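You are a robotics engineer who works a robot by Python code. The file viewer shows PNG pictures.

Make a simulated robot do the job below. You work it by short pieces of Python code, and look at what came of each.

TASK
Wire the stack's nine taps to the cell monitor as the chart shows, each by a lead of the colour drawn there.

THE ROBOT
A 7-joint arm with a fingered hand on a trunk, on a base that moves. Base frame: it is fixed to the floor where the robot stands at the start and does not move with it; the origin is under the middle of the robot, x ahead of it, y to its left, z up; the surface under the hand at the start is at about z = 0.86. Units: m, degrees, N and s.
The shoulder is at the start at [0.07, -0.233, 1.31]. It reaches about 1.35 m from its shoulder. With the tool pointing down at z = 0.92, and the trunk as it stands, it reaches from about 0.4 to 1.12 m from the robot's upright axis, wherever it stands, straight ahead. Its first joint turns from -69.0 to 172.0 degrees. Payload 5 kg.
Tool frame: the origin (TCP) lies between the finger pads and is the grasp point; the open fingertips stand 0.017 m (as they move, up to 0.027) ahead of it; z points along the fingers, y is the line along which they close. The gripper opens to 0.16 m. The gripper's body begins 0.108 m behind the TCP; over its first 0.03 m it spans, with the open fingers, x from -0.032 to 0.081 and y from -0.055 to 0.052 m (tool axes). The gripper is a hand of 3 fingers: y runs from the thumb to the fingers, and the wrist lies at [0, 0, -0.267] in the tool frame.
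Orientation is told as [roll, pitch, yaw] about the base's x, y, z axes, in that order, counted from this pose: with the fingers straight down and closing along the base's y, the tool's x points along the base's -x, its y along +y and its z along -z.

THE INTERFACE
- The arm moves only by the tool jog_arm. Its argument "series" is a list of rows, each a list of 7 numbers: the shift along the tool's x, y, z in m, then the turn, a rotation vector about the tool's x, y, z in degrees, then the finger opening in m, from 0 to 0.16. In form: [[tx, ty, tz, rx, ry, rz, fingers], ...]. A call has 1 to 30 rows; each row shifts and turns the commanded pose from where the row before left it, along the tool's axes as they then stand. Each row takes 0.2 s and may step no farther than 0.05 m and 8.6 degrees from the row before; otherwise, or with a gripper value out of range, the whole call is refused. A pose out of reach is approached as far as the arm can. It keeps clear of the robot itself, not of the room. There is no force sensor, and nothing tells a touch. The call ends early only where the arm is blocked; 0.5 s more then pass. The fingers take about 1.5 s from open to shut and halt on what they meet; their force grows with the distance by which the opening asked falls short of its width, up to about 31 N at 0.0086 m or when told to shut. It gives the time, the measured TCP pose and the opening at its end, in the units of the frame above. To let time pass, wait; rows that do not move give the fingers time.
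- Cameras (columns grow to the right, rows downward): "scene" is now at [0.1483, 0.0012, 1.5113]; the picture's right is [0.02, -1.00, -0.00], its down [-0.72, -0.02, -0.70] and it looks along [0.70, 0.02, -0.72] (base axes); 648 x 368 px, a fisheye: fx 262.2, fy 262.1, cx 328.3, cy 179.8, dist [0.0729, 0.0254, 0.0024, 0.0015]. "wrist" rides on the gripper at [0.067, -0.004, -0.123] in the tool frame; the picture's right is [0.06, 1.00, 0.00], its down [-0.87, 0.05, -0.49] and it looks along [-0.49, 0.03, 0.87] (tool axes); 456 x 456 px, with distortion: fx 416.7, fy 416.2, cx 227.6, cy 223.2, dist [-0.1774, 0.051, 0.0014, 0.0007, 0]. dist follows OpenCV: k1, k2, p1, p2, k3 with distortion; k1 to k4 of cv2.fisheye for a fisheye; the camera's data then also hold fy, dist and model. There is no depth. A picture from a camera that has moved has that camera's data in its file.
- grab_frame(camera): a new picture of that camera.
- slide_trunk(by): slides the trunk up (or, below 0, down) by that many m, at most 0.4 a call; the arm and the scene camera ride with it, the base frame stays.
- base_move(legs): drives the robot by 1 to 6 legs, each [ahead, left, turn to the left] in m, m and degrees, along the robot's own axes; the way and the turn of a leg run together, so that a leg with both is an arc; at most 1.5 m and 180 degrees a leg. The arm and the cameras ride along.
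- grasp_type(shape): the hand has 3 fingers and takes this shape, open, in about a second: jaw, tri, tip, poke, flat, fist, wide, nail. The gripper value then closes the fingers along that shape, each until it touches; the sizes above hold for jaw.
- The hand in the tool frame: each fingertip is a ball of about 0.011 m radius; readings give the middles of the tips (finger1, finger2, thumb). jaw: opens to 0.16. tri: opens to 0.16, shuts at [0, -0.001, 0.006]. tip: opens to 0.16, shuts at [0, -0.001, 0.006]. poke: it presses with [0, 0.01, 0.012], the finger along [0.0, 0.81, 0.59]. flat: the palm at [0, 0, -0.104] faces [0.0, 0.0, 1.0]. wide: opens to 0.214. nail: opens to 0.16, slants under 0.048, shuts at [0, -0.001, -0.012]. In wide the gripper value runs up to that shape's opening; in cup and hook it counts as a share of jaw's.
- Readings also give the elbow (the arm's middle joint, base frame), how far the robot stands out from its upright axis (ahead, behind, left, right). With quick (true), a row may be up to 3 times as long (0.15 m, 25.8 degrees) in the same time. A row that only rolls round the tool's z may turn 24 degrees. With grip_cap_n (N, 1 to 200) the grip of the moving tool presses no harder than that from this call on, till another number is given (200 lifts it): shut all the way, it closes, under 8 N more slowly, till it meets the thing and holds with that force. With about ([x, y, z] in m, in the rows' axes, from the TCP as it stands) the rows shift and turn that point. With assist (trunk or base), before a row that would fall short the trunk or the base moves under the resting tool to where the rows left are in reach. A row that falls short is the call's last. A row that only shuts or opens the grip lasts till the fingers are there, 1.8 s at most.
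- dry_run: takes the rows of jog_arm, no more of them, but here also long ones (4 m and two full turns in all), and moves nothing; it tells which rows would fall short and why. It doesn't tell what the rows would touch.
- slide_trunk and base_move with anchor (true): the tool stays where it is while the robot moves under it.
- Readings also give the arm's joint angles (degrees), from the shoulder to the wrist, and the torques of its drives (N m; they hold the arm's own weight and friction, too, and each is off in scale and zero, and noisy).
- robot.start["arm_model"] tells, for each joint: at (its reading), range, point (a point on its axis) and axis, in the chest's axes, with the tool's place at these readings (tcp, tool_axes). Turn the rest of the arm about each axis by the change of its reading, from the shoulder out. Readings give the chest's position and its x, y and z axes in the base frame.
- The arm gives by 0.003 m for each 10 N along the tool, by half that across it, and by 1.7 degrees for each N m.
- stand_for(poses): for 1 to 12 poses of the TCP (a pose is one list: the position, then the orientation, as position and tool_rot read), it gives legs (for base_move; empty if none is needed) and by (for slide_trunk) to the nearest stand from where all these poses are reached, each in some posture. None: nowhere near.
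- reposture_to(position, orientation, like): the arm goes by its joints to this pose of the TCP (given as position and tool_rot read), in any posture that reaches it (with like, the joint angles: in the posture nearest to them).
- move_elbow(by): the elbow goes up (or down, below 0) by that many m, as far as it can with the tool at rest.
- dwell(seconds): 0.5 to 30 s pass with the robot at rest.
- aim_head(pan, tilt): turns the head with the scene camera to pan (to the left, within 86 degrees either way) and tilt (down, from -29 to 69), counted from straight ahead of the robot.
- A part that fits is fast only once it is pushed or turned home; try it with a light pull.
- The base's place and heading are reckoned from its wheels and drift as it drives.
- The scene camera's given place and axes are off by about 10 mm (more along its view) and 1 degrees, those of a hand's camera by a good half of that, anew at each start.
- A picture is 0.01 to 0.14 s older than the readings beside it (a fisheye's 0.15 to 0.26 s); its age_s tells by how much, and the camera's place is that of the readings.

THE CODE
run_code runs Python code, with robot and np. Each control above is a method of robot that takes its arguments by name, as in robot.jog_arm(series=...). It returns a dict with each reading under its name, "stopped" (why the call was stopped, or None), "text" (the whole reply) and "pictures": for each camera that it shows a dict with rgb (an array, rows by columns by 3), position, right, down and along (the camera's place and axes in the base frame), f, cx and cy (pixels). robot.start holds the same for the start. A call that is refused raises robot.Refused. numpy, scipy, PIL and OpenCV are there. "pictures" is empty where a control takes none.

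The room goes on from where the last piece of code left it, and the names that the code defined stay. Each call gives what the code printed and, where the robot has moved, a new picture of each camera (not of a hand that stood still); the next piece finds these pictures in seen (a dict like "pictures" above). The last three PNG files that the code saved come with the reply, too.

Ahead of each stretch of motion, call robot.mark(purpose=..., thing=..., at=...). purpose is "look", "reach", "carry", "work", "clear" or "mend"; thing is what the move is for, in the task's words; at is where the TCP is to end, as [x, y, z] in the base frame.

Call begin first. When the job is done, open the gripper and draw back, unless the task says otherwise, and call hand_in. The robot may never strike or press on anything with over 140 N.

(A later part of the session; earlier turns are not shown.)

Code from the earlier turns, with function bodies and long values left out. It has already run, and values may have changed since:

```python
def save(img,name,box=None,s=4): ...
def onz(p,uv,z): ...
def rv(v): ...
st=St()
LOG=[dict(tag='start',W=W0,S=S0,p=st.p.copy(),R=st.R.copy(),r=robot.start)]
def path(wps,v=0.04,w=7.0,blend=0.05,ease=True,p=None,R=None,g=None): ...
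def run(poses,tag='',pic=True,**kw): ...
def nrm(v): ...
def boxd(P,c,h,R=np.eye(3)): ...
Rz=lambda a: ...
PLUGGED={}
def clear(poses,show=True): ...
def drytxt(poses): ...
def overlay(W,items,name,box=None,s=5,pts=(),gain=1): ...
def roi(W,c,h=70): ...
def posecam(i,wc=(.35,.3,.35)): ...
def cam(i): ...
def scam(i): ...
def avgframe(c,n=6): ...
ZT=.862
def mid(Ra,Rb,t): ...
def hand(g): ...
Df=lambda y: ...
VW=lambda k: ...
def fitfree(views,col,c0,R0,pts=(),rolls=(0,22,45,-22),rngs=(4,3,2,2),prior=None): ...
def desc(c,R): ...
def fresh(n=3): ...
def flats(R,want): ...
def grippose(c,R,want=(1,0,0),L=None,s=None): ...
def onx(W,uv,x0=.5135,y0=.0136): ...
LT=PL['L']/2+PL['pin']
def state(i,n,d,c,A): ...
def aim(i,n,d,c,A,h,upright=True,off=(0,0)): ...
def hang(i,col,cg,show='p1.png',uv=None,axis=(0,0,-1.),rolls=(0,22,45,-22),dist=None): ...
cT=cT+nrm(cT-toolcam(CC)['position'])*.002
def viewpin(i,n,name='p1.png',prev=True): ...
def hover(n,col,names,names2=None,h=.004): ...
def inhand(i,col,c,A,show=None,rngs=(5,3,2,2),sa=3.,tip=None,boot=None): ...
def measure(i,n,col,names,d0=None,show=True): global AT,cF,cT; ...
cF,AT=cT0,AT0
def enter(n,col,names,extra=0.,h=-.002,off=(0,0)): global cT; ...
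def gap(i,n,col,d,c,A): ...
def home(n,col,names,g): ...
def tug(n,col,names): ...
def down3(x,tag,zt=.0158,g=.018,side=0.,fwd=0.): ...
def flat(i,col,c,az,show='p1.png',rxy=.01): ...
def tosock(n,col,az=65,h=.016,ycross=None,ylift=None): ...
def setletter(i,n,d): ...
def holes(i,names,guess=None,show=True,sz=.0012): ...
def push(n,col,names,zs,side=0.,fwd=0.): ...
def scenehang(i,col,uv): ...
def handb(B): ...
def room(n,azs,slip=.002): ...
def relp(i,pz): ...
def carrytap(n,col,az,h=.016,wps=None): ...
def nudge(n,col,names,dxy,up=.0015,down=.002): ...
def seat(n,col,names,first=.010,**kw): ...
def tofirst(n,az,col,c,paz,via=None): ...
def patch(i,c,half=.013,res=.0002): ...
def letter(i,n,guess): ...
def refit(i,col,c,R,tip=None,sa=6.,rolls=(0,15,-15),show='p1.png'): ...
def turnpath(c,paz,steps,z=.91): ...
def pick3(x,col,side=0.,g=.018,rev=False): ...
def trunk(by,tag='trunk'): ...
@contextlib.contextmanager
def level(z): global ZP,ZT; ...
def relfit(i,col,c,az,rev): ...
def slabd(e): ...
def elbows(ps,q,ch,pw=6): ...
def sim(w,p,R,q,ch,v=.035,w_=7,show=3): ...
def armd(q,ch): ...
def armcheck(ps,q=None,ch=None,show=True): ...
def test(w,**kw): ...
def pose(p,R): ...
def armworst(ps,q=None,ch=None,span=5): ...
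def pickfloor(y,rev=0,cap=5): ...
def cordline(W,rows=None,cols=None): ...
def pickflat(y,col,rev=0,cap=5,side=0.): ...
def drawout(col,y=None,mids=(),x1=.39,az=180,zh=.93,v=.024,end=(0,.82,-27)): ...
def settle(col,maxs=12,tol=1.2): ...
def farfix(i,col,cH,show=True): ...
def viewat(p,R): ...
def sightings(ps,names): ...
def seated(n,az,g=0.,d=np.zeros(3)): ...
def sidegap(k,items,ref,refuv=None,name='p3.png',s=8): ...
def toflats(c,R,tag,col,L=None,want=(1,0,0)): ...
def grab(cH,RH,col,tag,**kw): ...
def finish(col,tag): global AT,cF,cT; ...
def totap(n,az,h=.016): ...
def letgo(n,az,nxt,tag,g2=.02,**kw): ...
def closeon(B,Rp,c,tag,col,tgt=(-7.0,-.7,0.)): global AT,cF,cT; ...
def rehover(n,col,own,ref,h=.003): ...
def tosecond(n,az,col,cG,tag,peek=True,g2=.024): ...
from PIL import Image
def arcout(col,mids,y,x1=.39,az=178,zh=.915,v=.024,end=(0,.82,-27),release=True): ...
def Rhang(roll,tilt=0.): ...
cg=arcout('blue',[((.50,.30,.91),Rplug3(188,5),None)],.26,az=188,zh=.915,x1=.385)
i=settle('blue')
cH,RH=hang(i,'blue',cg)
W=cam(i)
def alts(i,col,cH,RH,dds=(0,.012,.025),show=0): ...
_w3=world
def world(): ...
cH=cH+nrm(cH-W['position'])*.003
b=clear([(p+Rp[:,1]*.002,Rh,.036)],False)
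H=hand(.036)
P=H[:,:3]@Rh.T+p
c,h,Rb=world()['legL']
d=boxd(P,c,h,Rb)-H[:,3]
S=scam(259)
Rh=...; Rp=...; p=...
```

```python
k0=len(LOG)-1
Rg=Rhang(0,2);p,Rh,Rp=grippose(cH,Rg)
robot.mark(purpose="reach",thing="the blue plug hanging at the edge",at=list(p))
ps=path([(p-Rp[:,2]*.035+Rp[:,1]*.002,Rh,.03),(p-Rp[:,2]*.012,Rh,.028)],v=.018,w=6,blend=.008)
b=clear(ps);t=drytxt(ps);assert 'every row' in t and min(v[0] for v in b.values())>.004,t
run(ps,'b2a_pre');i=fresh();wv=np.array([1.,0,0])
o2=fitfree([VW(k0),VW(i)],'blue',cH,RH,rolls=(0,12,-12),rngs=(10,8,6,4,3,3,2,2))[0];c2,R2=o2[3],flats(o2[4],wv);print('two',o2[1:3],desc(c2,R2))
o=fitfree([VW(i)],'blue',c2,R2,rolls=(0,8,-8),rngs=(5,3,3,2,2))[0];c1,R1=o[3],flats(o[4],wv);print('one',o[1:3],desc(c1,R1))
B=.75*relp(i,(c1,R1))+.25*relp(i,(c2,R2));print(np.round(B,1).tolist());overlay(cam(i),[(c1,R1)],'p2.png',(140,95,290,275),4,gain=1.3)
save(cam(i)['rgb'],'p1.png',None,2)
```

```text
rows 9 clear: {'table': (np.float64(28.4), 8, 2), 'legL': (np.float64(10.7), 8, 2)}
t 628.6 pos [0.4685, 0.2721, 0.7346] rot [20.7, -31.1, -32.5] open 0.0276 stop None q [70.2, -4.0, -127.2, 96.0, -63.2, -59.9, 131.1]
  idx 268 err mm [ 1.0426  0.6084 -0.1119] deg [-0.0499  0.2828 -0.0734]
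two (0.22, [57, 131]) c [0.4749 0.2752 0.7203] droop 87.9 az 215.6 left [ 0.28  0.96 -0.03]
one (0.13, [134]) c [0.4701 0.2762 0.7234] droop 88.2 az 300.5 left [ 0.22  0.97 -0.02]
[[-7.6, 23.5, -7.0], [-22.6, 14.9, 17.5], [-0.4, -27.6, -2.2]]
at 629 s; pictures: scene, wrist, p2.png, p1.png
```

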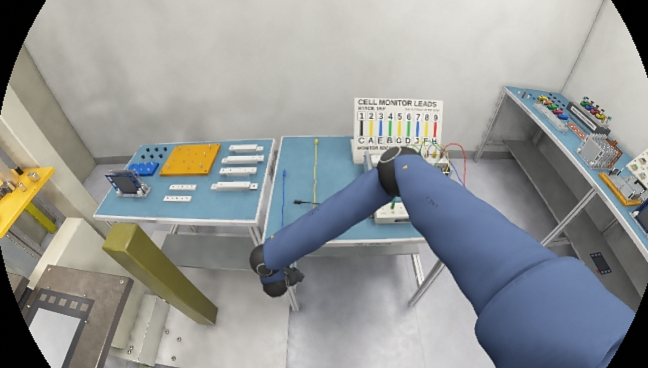

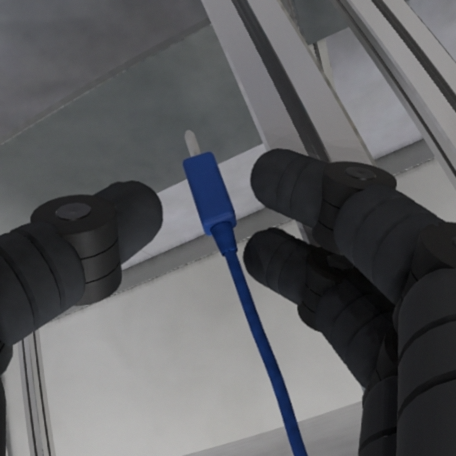

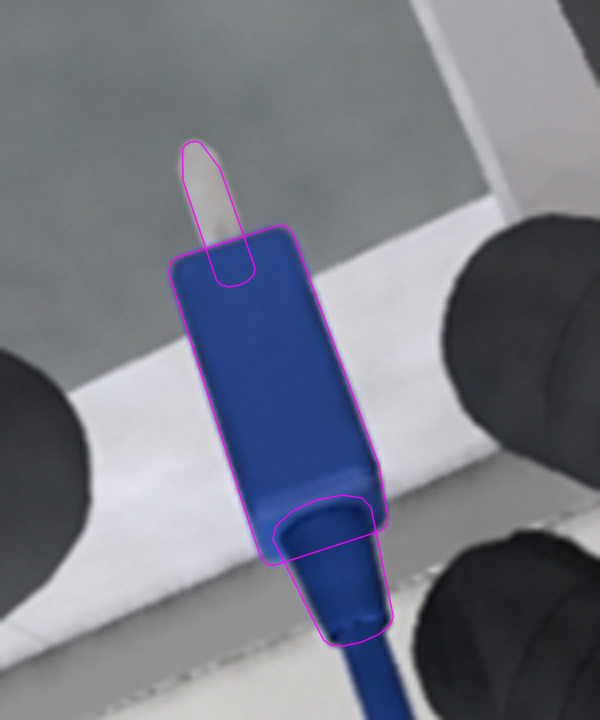

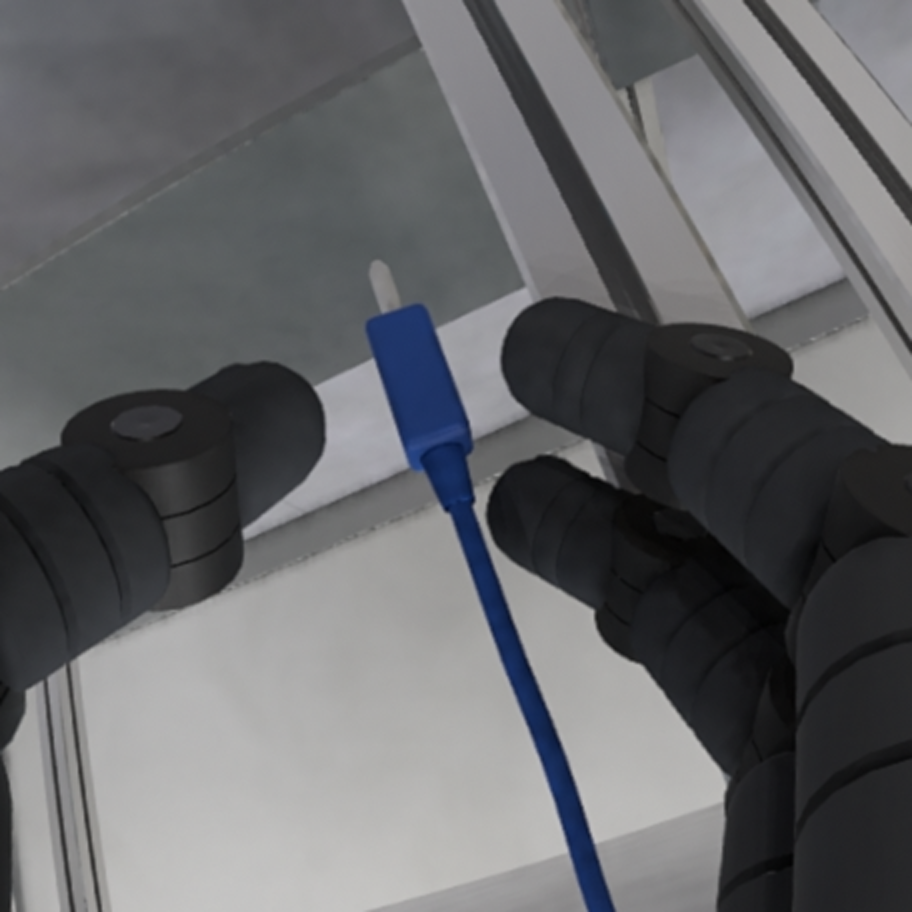

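```python
B=.65*relp(i,(c1,R1))+.35*relp(i,(c2,R2));dm=np.array([-7.4,-.7,0])-(B[0]+B[2])/2;p=st.p+R1@dm*1e-3
b=clear([(p,st.R,.028),(p,st.R,.012)]);assert b['legL'][0]>.002
closeon(B,R1,c1,'b2aclose','blue',tgt=(-7.4,-.7,0.))
```

```text
rows 2 clear: {'table': (np.float64(22.4), 0, 2), 'legL': (np.float64(5.6), 0, 2)}
shift [-3.1  1.4  5.1]
t 631.0 pos [0.4744, 0.2706, 0.737] rot [20.7, -31.1, -32.5] open 0.0004 stop None q [70.9, -4.0, -127.5, 96.0, -62.7, -59.3, 130.9]
  idx 269 err mm [ 1.7364 -1.2355 -0.8977] deg [-0.0499  0.2828 -0.0734]
[[0.0147, 0.0157, 0.0068], [-0.0154, 0.0025, 0.0016], [0.0001, -0.0082, 0.004]]
in hand 0.17 [72] [10.3  2.  11.1] axis [ 0.4   -0.403  0.823] turn [ 5.  -0.2  1.2] tip [21.6 -9.4 34.4] balls [[-7.3, 13.1, -0.7], [-5.8, -15.0, 0.1]]
at 631 s; pictures: scene, wrist, p1.png
```

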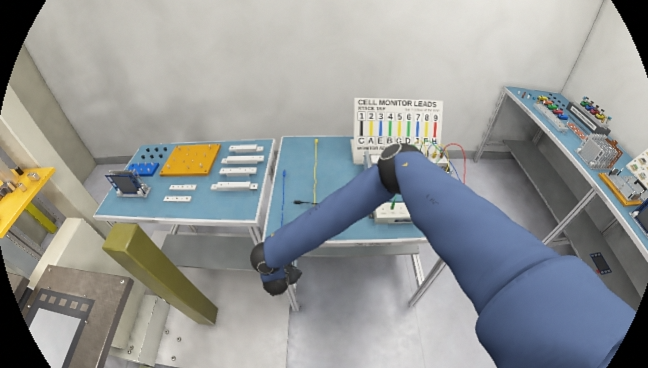

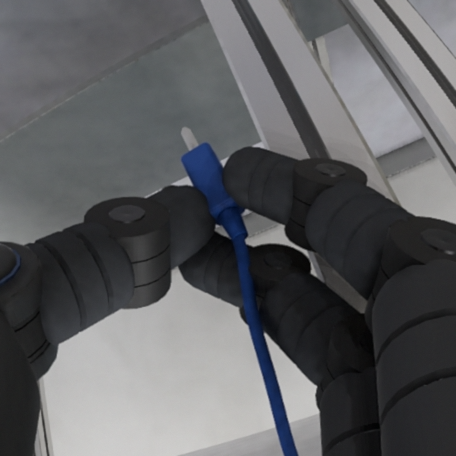

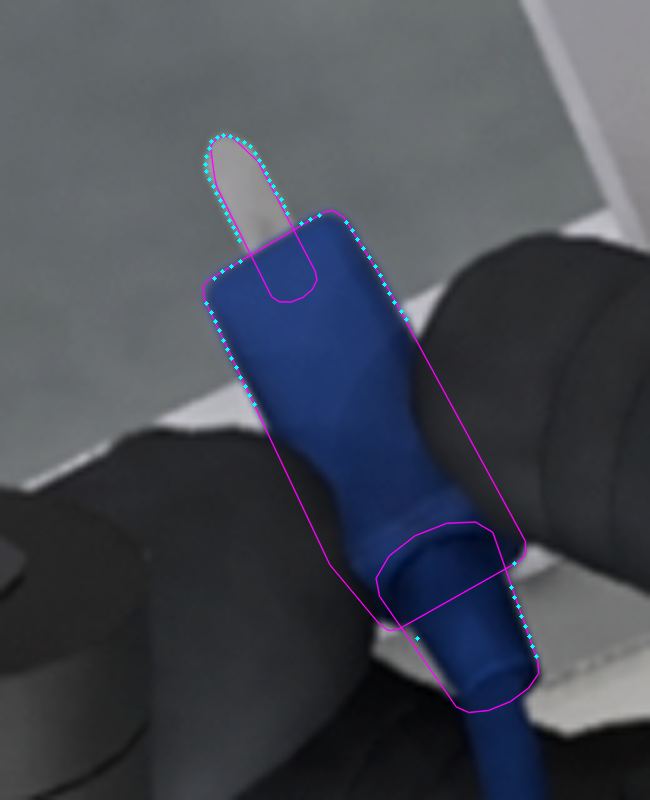

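```python
st.q0=-6.5
room('E',[65,71,76,81,86])
save(scam(259)['rgb'],'p1.png',(365,130,475,240),9)
```

```text
65 {'panel': [6, 4, 2], 'F': [1, 3, 5], 'H': [37, 36, 35], 'D': [15, 9, 3], 'G': [15, 15, 15], 'B': [81, 75, 70]}
71 {'panel': [6, 4, 2], 'F': [5, 6, 8], 'H': [42, 41, 40], 'D': [14, 8, 2], 'G': [20, 21, 21], 'B': [81, 75, 71]}
76 {'panel': [6, 4, 2], 'F': [8, 9, 11], 'H': [47, 46, 46], 'D': [13, 7, 2], 'G': [25, 26, 26], 'B': [80, 76, 70]}
81 {'panel': [6, 4, 2], 'F': [11, 12, 14], 'H': [52, 52, 51], 'D': [12, 7, 1], 'G': [30, 30, 31], 'B': [80, 75, 70]}
86 {'panel': [6, 4, 2], 'F': [13, 15, 17], 'H': [49, 49, 49], 'D': [11, 5, 0], 'G': [34, 35, 36], 'B': [79, 74, 70]}
at 631 s; pictures: p1.png
```

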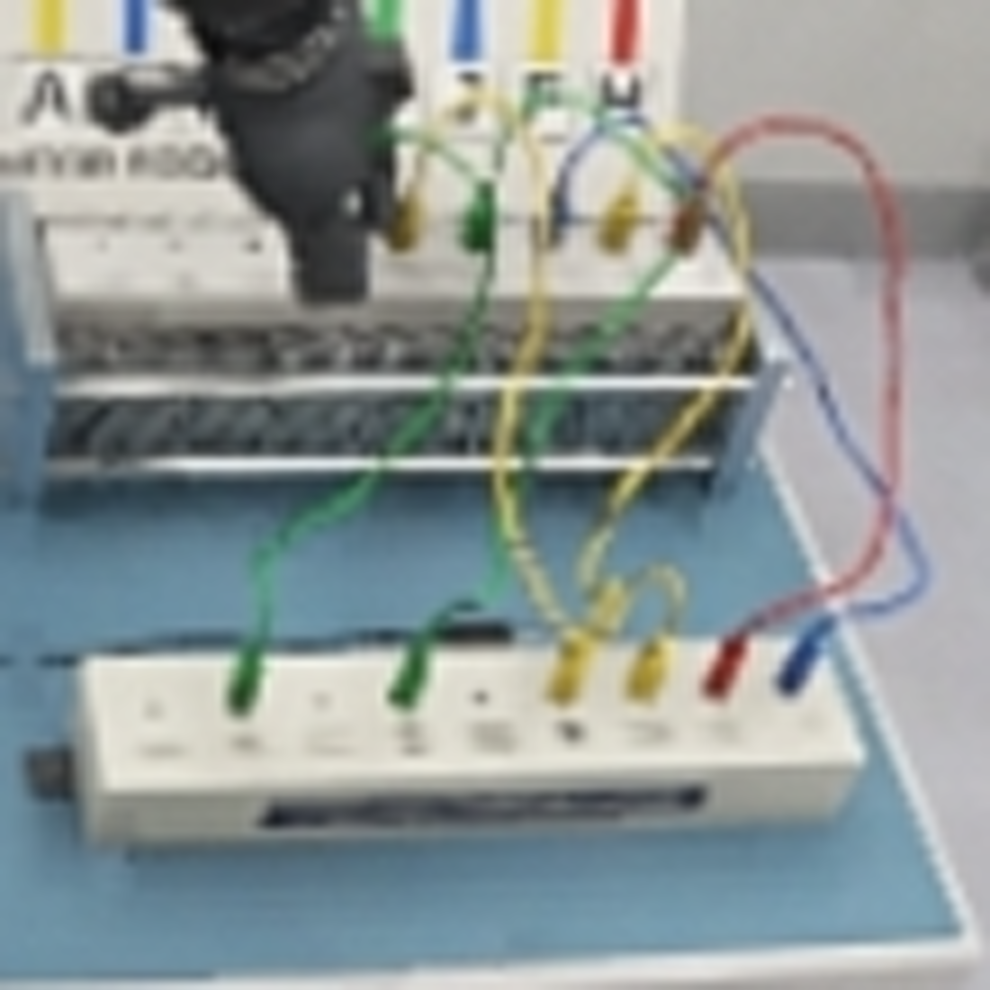

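```python
tosock('E','blue',az=76,ylift=.29)
```

```text
rows 38 clear: {'mon': (np.float64(35.4), 37, 3), 'table': (np.float64(24.2), 2, 2), 'pF': (np.float64(18.4), 37, 3), 'pD': (np.float64(25.1), 37, 2), 'pG': (np.float64(39.5), 37, 3), 'legL': (np.float64(21.8), 0, 2)}
t 640.3 pos [0.6544, -0.2354, 0.9647] rot [26.2, -23.2, 41.5] open 0.0001 stop None q [88.7, 55.2, -114.5, 87.6, -45.5, 29.4, -9.5]
  idx 271 err mm [ 2.5094 -2.136   0.6426] deg [-0.1822  0.3731  0.0358]
at 642 s; pictures: scene, wrist, p1.png, p2.png
```

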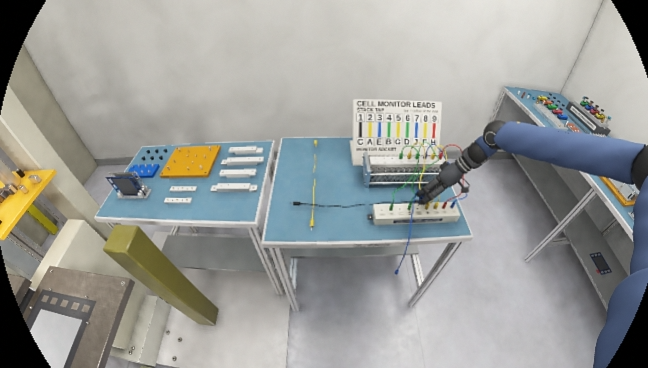

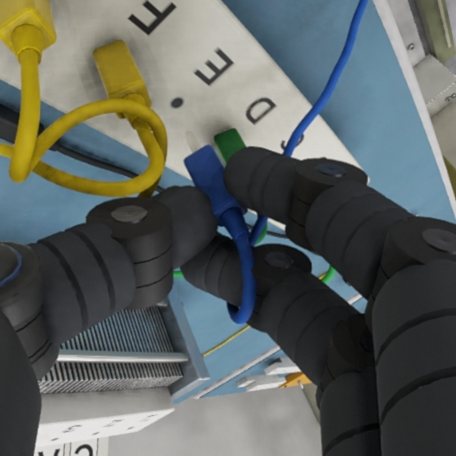

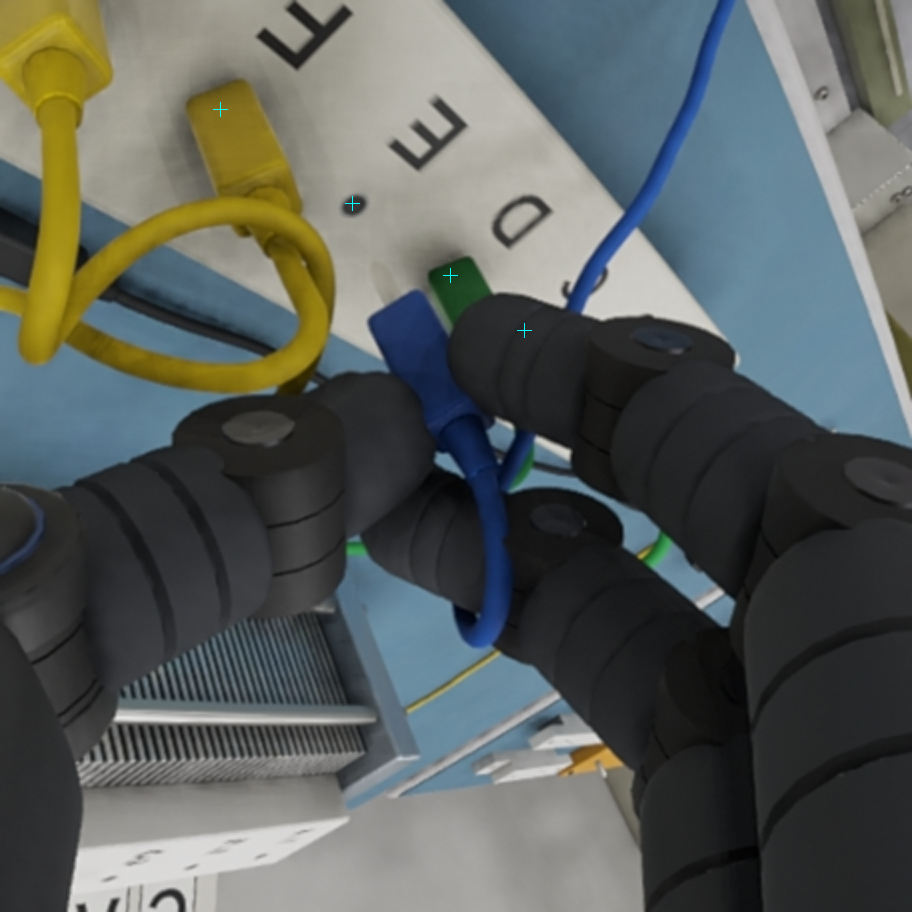

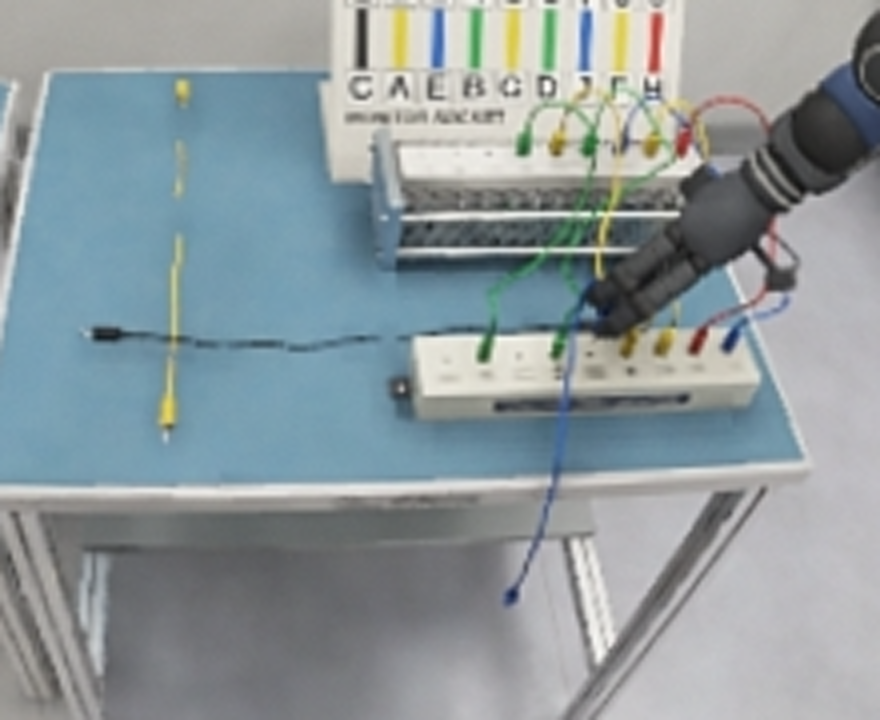

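```python
hover('E','blue','E');i=len(LOG)-1;setletter(i,'E',st.d)
```

```text
E [176.7 102.3] area 93 contrast 109
  offset mm [0.06 0.63 0.  ] res [[-0.0, -0.0]]
in hand 0.12 [40] [ 9.5  2.8 11.6] axis [ 0.352 -0.387  0.852] turn [ 0.7 -3.3 -0.4] tip [19.5 -8.2 35.8] balls [[-7.3, 12.7, -1.6], [-7.0, -15.0, -0.4]]
tip-hole mm [ 2.3  0.9 16.4] tilt deg [1.  2.9]
rows 3 clear: {'mon': (np.float64(23.2), 2, 3), 'pF': (np.float64(11.5), 2, 3), 'pD': (np.float64(11.9), 2, 2), 'pG': (np.float64(33.8), 2, 3)}
t 643.0 pos [0.6527, -0.2308, 0.9526] rot [24.6, -21.0, 42.0] open 0.0001 stop None q [88.6, 54.0, -115.0, 87.5, -46.6, 27.1, -8.6]
  idx 272 err mm [2.3311 1.2045 0.8847] deg [ 0.1181  0.0006 -0.0747]
   E [182.2 124.7] area 97 contrast 114
  offset mm [-0.21  1.12  0.01] res [[-0.0, -0.0]]
in hand 0.24 [65] [ 9.1  2.9 11.9] axis [ 0.411 -0.407  0.816] turn [-0.3  4.1  0.4] tip [20.8 -8.6 35. ] balls [[-7.1, 12.8, -2.5], [-7.1, -14.9, -1.5]]
tip-hole mm [-0.5 -0.4  4.1] tilt deg [-1.3 -3.6]
letter at [-20.9  -0.4   0. ] area 72
at 643 s; pictures: scene, wrist, p1.png
```

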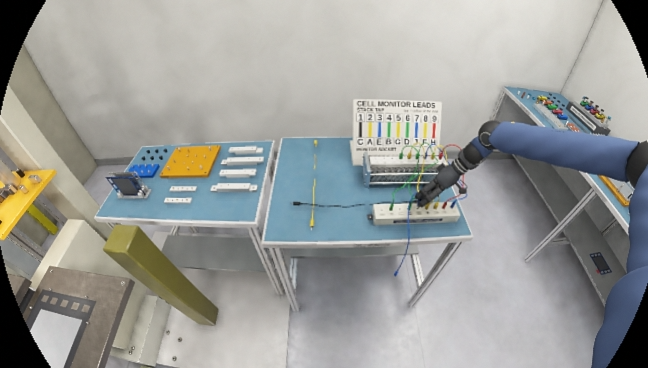

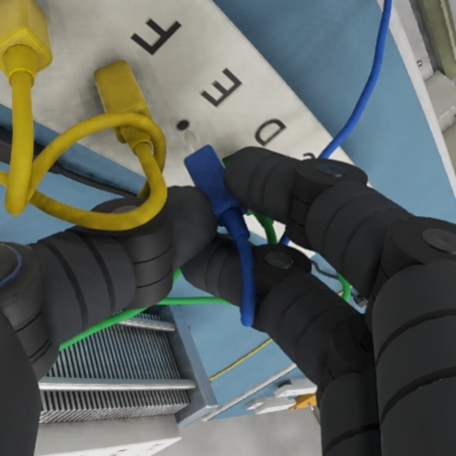

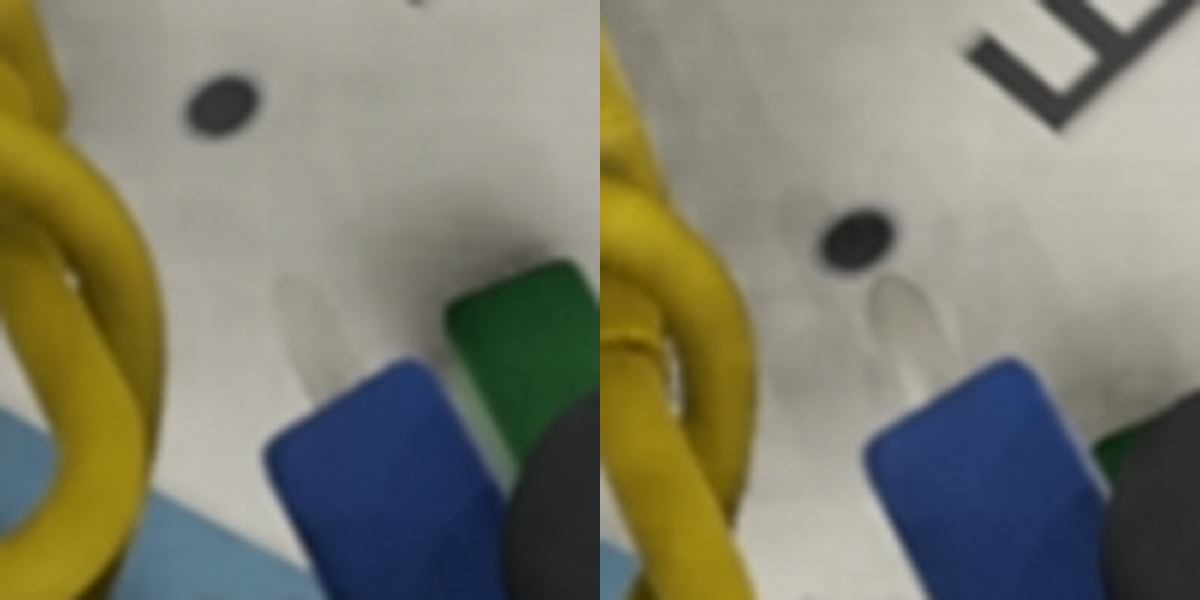

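```python
i=len(LOG)-1
A=AT@rv([0,0,0]);p,R=aim(i,'E',st.d,cT,AT,.0025,upright=True)
Rm=mid(st.R,R,.8);_,pm,Rm0=posecam(i);tipT=cT+AT[:,0]*LT
p=p+R@tipT-Rm@tipT
run([((p+st.p)/2,mid(st.R,Rm,.5),0),(p,Rm,0)],'Ehov2');i=fresh();d=measure(i,'E','blue','E',st.d);e=state(i,'E',d,cT,AT)[0];setletter(i,'E',d);viewpin(i,'E')
```

```text
tip-hole mm [-0.5 -0.4  4.1] tilt deg [-1.3 -3.6]
t 643.9 pos [0.6524, -0.2342, 0.9492] rot [26.1, -23.3, 41.6] open 0.0001 stop None q [87.4, 54.9, -114.4, 87.0, -44.7, 28.9, -9.8]
  idx 273 err mm [ 2.2644 -0.4547 -0.9659] deg [-0.1653  0.2292  0.0961]
   E [183.2 126.1] area 94 contrast 114
  offset mm [-0.26  0.25  0.  ] res [[-0.0, -0.0]]
in hand 0.19 [62] [ 9.2  2.9 12. ] axis [ 0.397 -0.403  0.824] turn [-0.5 -0.9 -0.1] tip [20.4 -8.5 35.4] balls [[-7.2, 12.8, -2.3], [-7.1, -15.0, -1.5]]
tip-hole mm [0.1 1.1 1.8] tilt deg [-0.1 -0.1]
letter at [-20.8  -0.3   0. ] area 71
at 644 s; pictures: scene, wrist, p1.png
```

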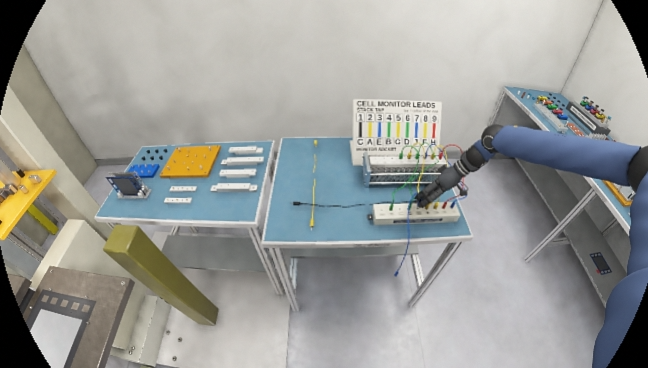

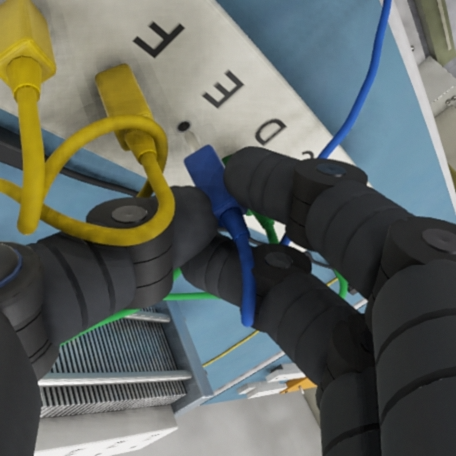

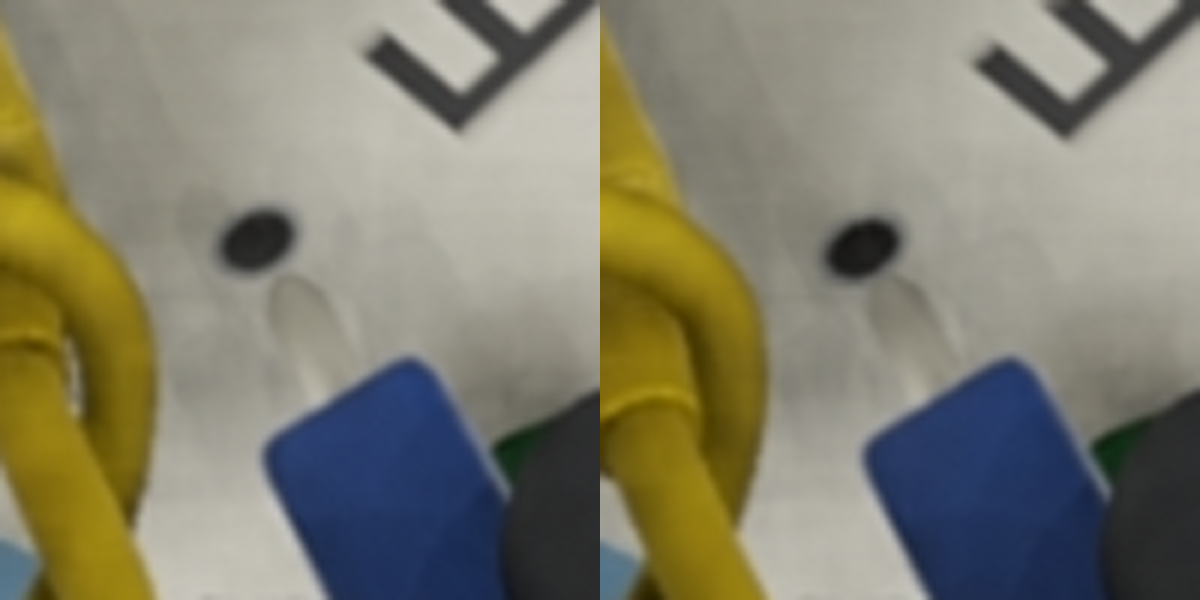

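```python
enter('E','blue','@E')
```

```text
tip-hole mm [0.1 1.1 1.8] tilt deg [-0.1 -0.1]
move [-0.1 -1.1 -3.8]
t 645.1 pos [0.651, -0.2355, 0.9465] rot [26.1, -23.3, 41.6] open 0.0001 stop None q [87.1, 54.9, -114.4, 86.8, -44.5, 28.8, -10.0]
  idx 274 err mm [ 0.928  -0.6671  0.1245] deg [-0.1653  0.2292  0.0961]
   letter area 70 of 71
in hand 0.2 [66] [ 9.5  2.9 11.4] axis [ 0.375 -0.392  0.84 ] turn [ 0.4 -1.7  0. ] tip [20.2 -8.2 35.2] balls [[-6.9, 12.7, -1.6], [-6.8, -15.0, -0.6]]
[[0.0147, 0.0157, 0.0068], [-0.0154, 0.0025, 0.0016], [-0.0003, -0.0073, 0.0029]] [46.42, 7.22, 11.08, 0.44, 2.38, 0.41, 0.12]
at 645 s; pictures: scene, wrist, p1.png
```

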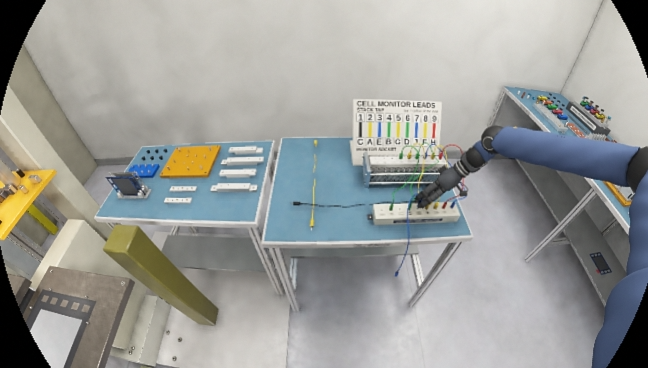

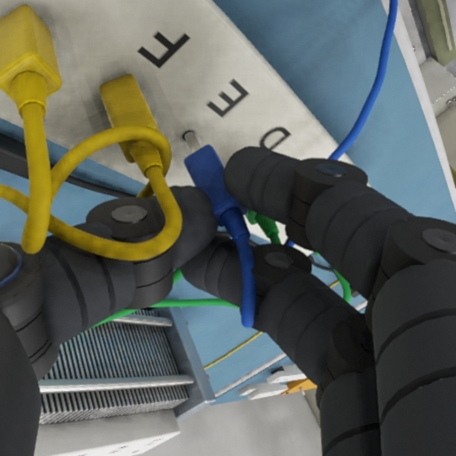

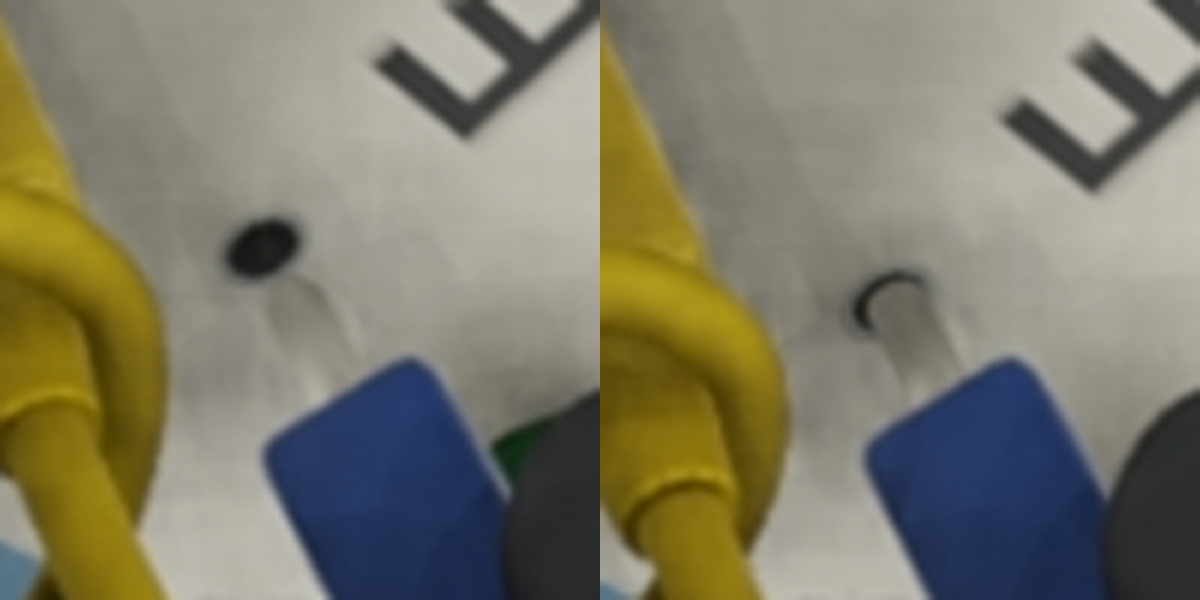

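```python
st.cA=(cF,AT)
g=seat('E','blue','@E',first=.011);print(g)
```

```text
t 646.0 pos [0.6525, -0.2357, 0.9388] rot [26.3, -23.2, 41.4] open 0.0001 stop None q [86.3, 54.5, -114.3, 86.0, -44.1, 29.1, -10.4]
  idx 275 err mm [ 2.428  -0.8671  3.4245] deg [-0.0935  0.426  -0.0246]
   letter area 71 of 71
[[0.0147, 0.0157, 0.0068], [-0.0154, 0.0025, 0.0016], [-0.0003, -0.0073, 0.0029]] [44.75, 4.61, 7.42, -1.16, 1.56, -0.22, 0.18]
gap mm 6.0 tilt [-0.6  0.5] lat [-0.  -0.1] 0.11 [36] 14
t 646.8 pos [0.6528, -0.2348, 0.9295] rot [26.4, -23.3, 41.4] open 0.0009 stop None q [85.9, 54.4, -114.0, 85.5, -44.2, 29.3, -10.6]
  idx 276 err mm [2.728  0.0329 6.808 ] deg [0.0414 0.4118 0.0154]
   letter area 71 of 71
[[0.0156, 0.0169, 0.0069], [-0.015, 0.0036, 0.0015], [0.0004, -0.0056, 0.0021]] [32.99, 3.58, 3.04, -0.84, 0.38, -1.15, 0.14]
gap mm -0.1 tilt [-0.2  0.5] lat [-0.3  0.3] 0.16 [33] 15
t 647.7 pos [0.6536, -0.235, 0.9313] rot [26.0, -23.3, 41.5] open 0.0006 stop None q [86.1, 54.7, -113.9, 86.2, -44.4, 28.7, -10.4]
  idx 277 err mm [ 3.528  -0.1671  0.3   ] deg [-0.2338  0.1686 -0.0437]
   letter area 71 of 71
[43.54, 4.41, 10.25, -0.36, 1.12, 0.36, 0.22]
gap mm 0.1 tilt [-0.3  0.1] lat [-0.3  0.1] 0.11 [34] 15
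9.893399043700164e-05
at 648 s; pictures: scene, wrist, p2.png, p1.png
```

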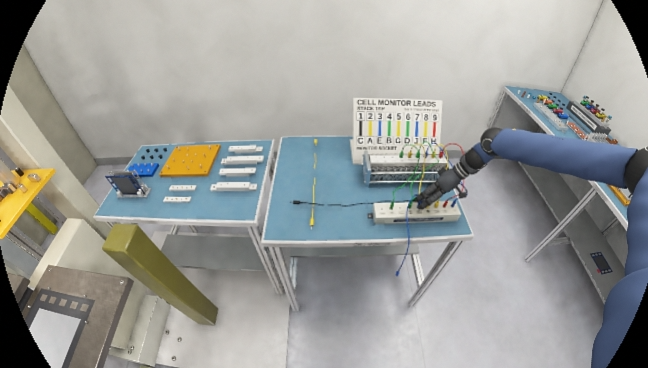

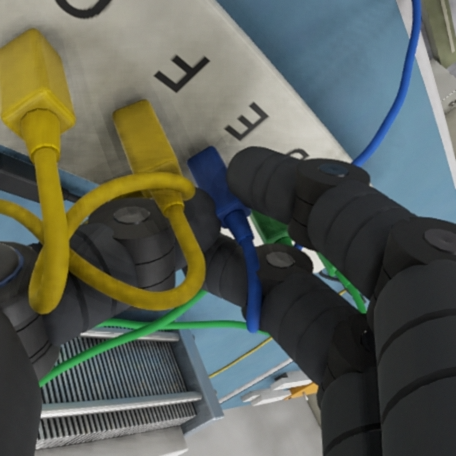

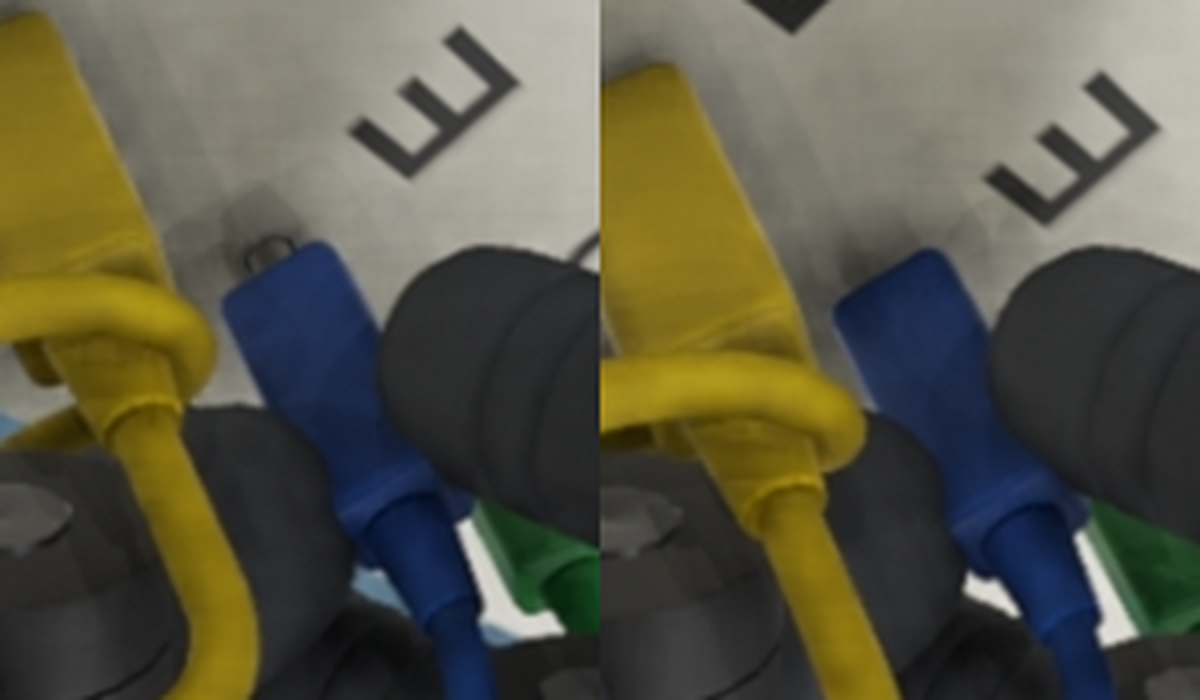

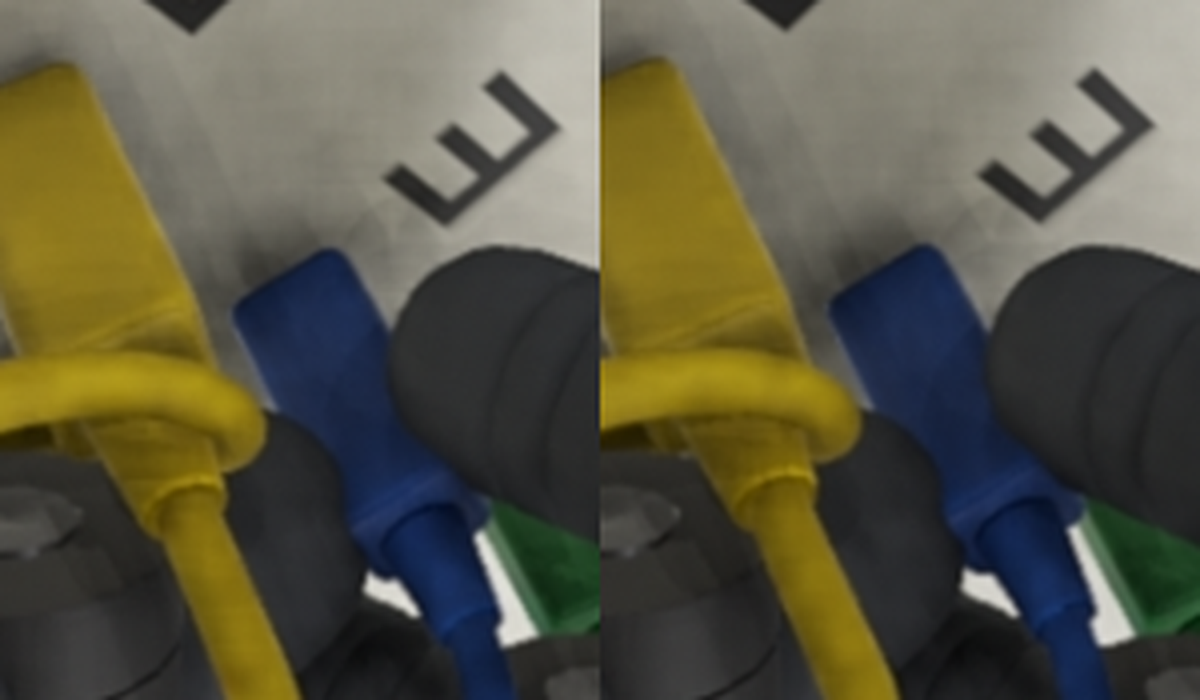

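```python
def backoff(n,az,col,lift=.025,g2=.022):
    p=st.p.copy();R=st.R;pb=p-R[:,2]*.05+R[:,0]*.012+[0,0,.012+lift]
    robot.mark(purpose="clear",thing="the %s plug in socket %s"%(col,n),at=list(pb))
    ps=[(p,R,.012)]+path([(p-R[:,2]*.008+R[:,0]*.002+[0,0,.012],R,.016),(pb,R,g2)],v=.018,p=p,g=.012,blend=.008)
    b=clear(ps);run(ps,n+'rel');PLUGGED[n]=az;k=len(LOG)-1;return k
cG=scenehang(len(LOG)-1,'blue',(397,273))+[.006,0,-.012]
k=backoff('E',76,'blue');save(LOG[k]['S']['rgb'],'p1.png',(370,130,480,290),6)
```

```text
hanging plug near [[397. 273.]] [ 0.5023 -0.1877  0.6149]
rows 7 clear: {'mon': (np.float64(1.5), 0, 3), 'pF': (np.float64(3.9), 2, 3), 'pD': (np.float64(-0.0), 0, 2), 'pG': (np.float64(21.2), 0, 3)}
t 650.2 pos [0.6433, -0.2701, 1.0058] rot [26.1, -23.4, 41.3] open 0.0221 stop None q [93.5, 59.0, -115.0, 89.7, -49.7, 31.4, -10.8]
  idx 278 err mm [0.3522 0.3846 1.4378] deg [-0.0985  0.1547 -0.2039]
at 650 s; pictures: scene, wrist, p1.png
```

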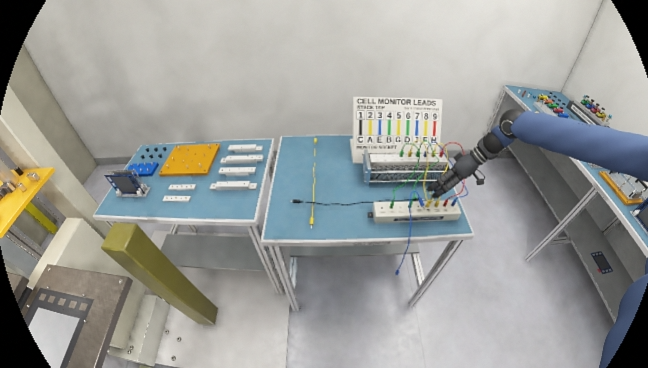

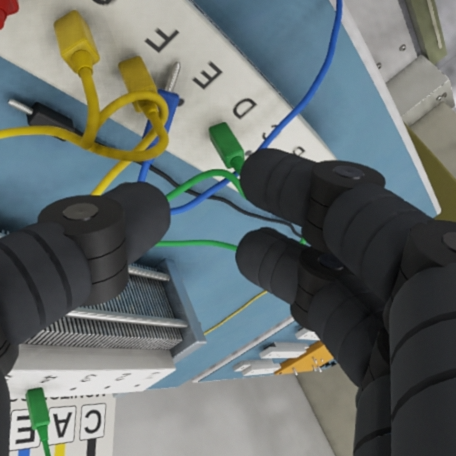

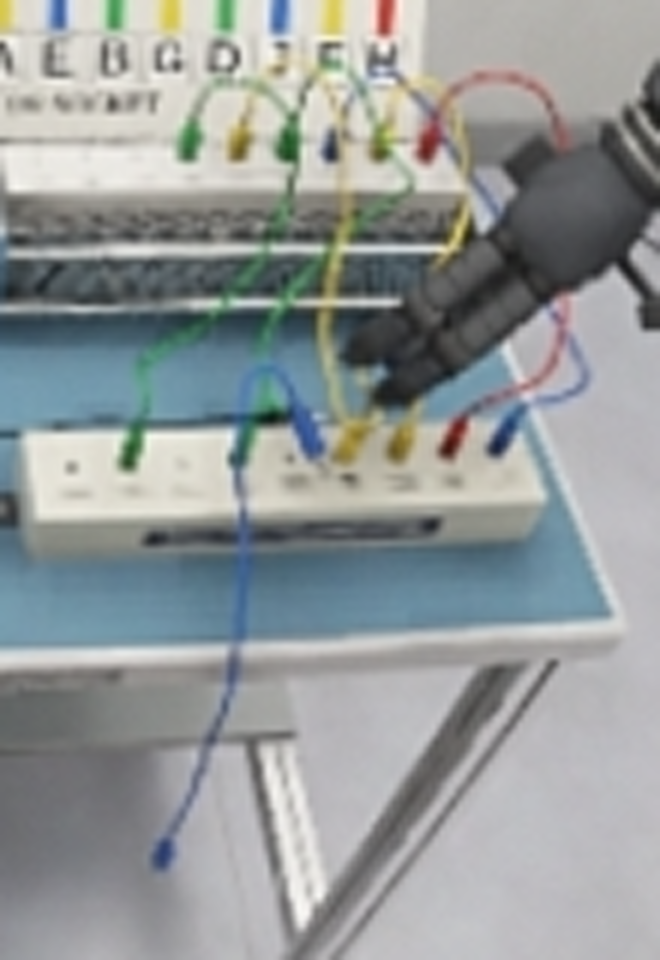

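```python
PLUGGED.pop('E',None)
i=fresh();W,occ=VW(i);save(W['rgb'],'p1.png',(60,20,300,260),4,) 
S=dict(scam(i));S['rgb']=np.clip(avgframe('scene',10),0,255).astype(np.uint8);save(S['rgb'],'p2.png',(400,180,445,220),20)
print(onz(W,np.array([[177.,63]]),.9075),onz(S,np.array([[424.,207.5]]),.9075))
print(LOG[277]['r']['fingertips'])
```

```text
[[ 0.6286 -0.2517  0.9075]] [[ 0.6423 -0.2563  0.9075]]
[[0.0156, 0.0169, 0.0069], [-0.015, 0.0036, 0.0015], [0.0, -0.0058, 0.0032]]
at 650 s; pictures: p1.png, p2.png
```

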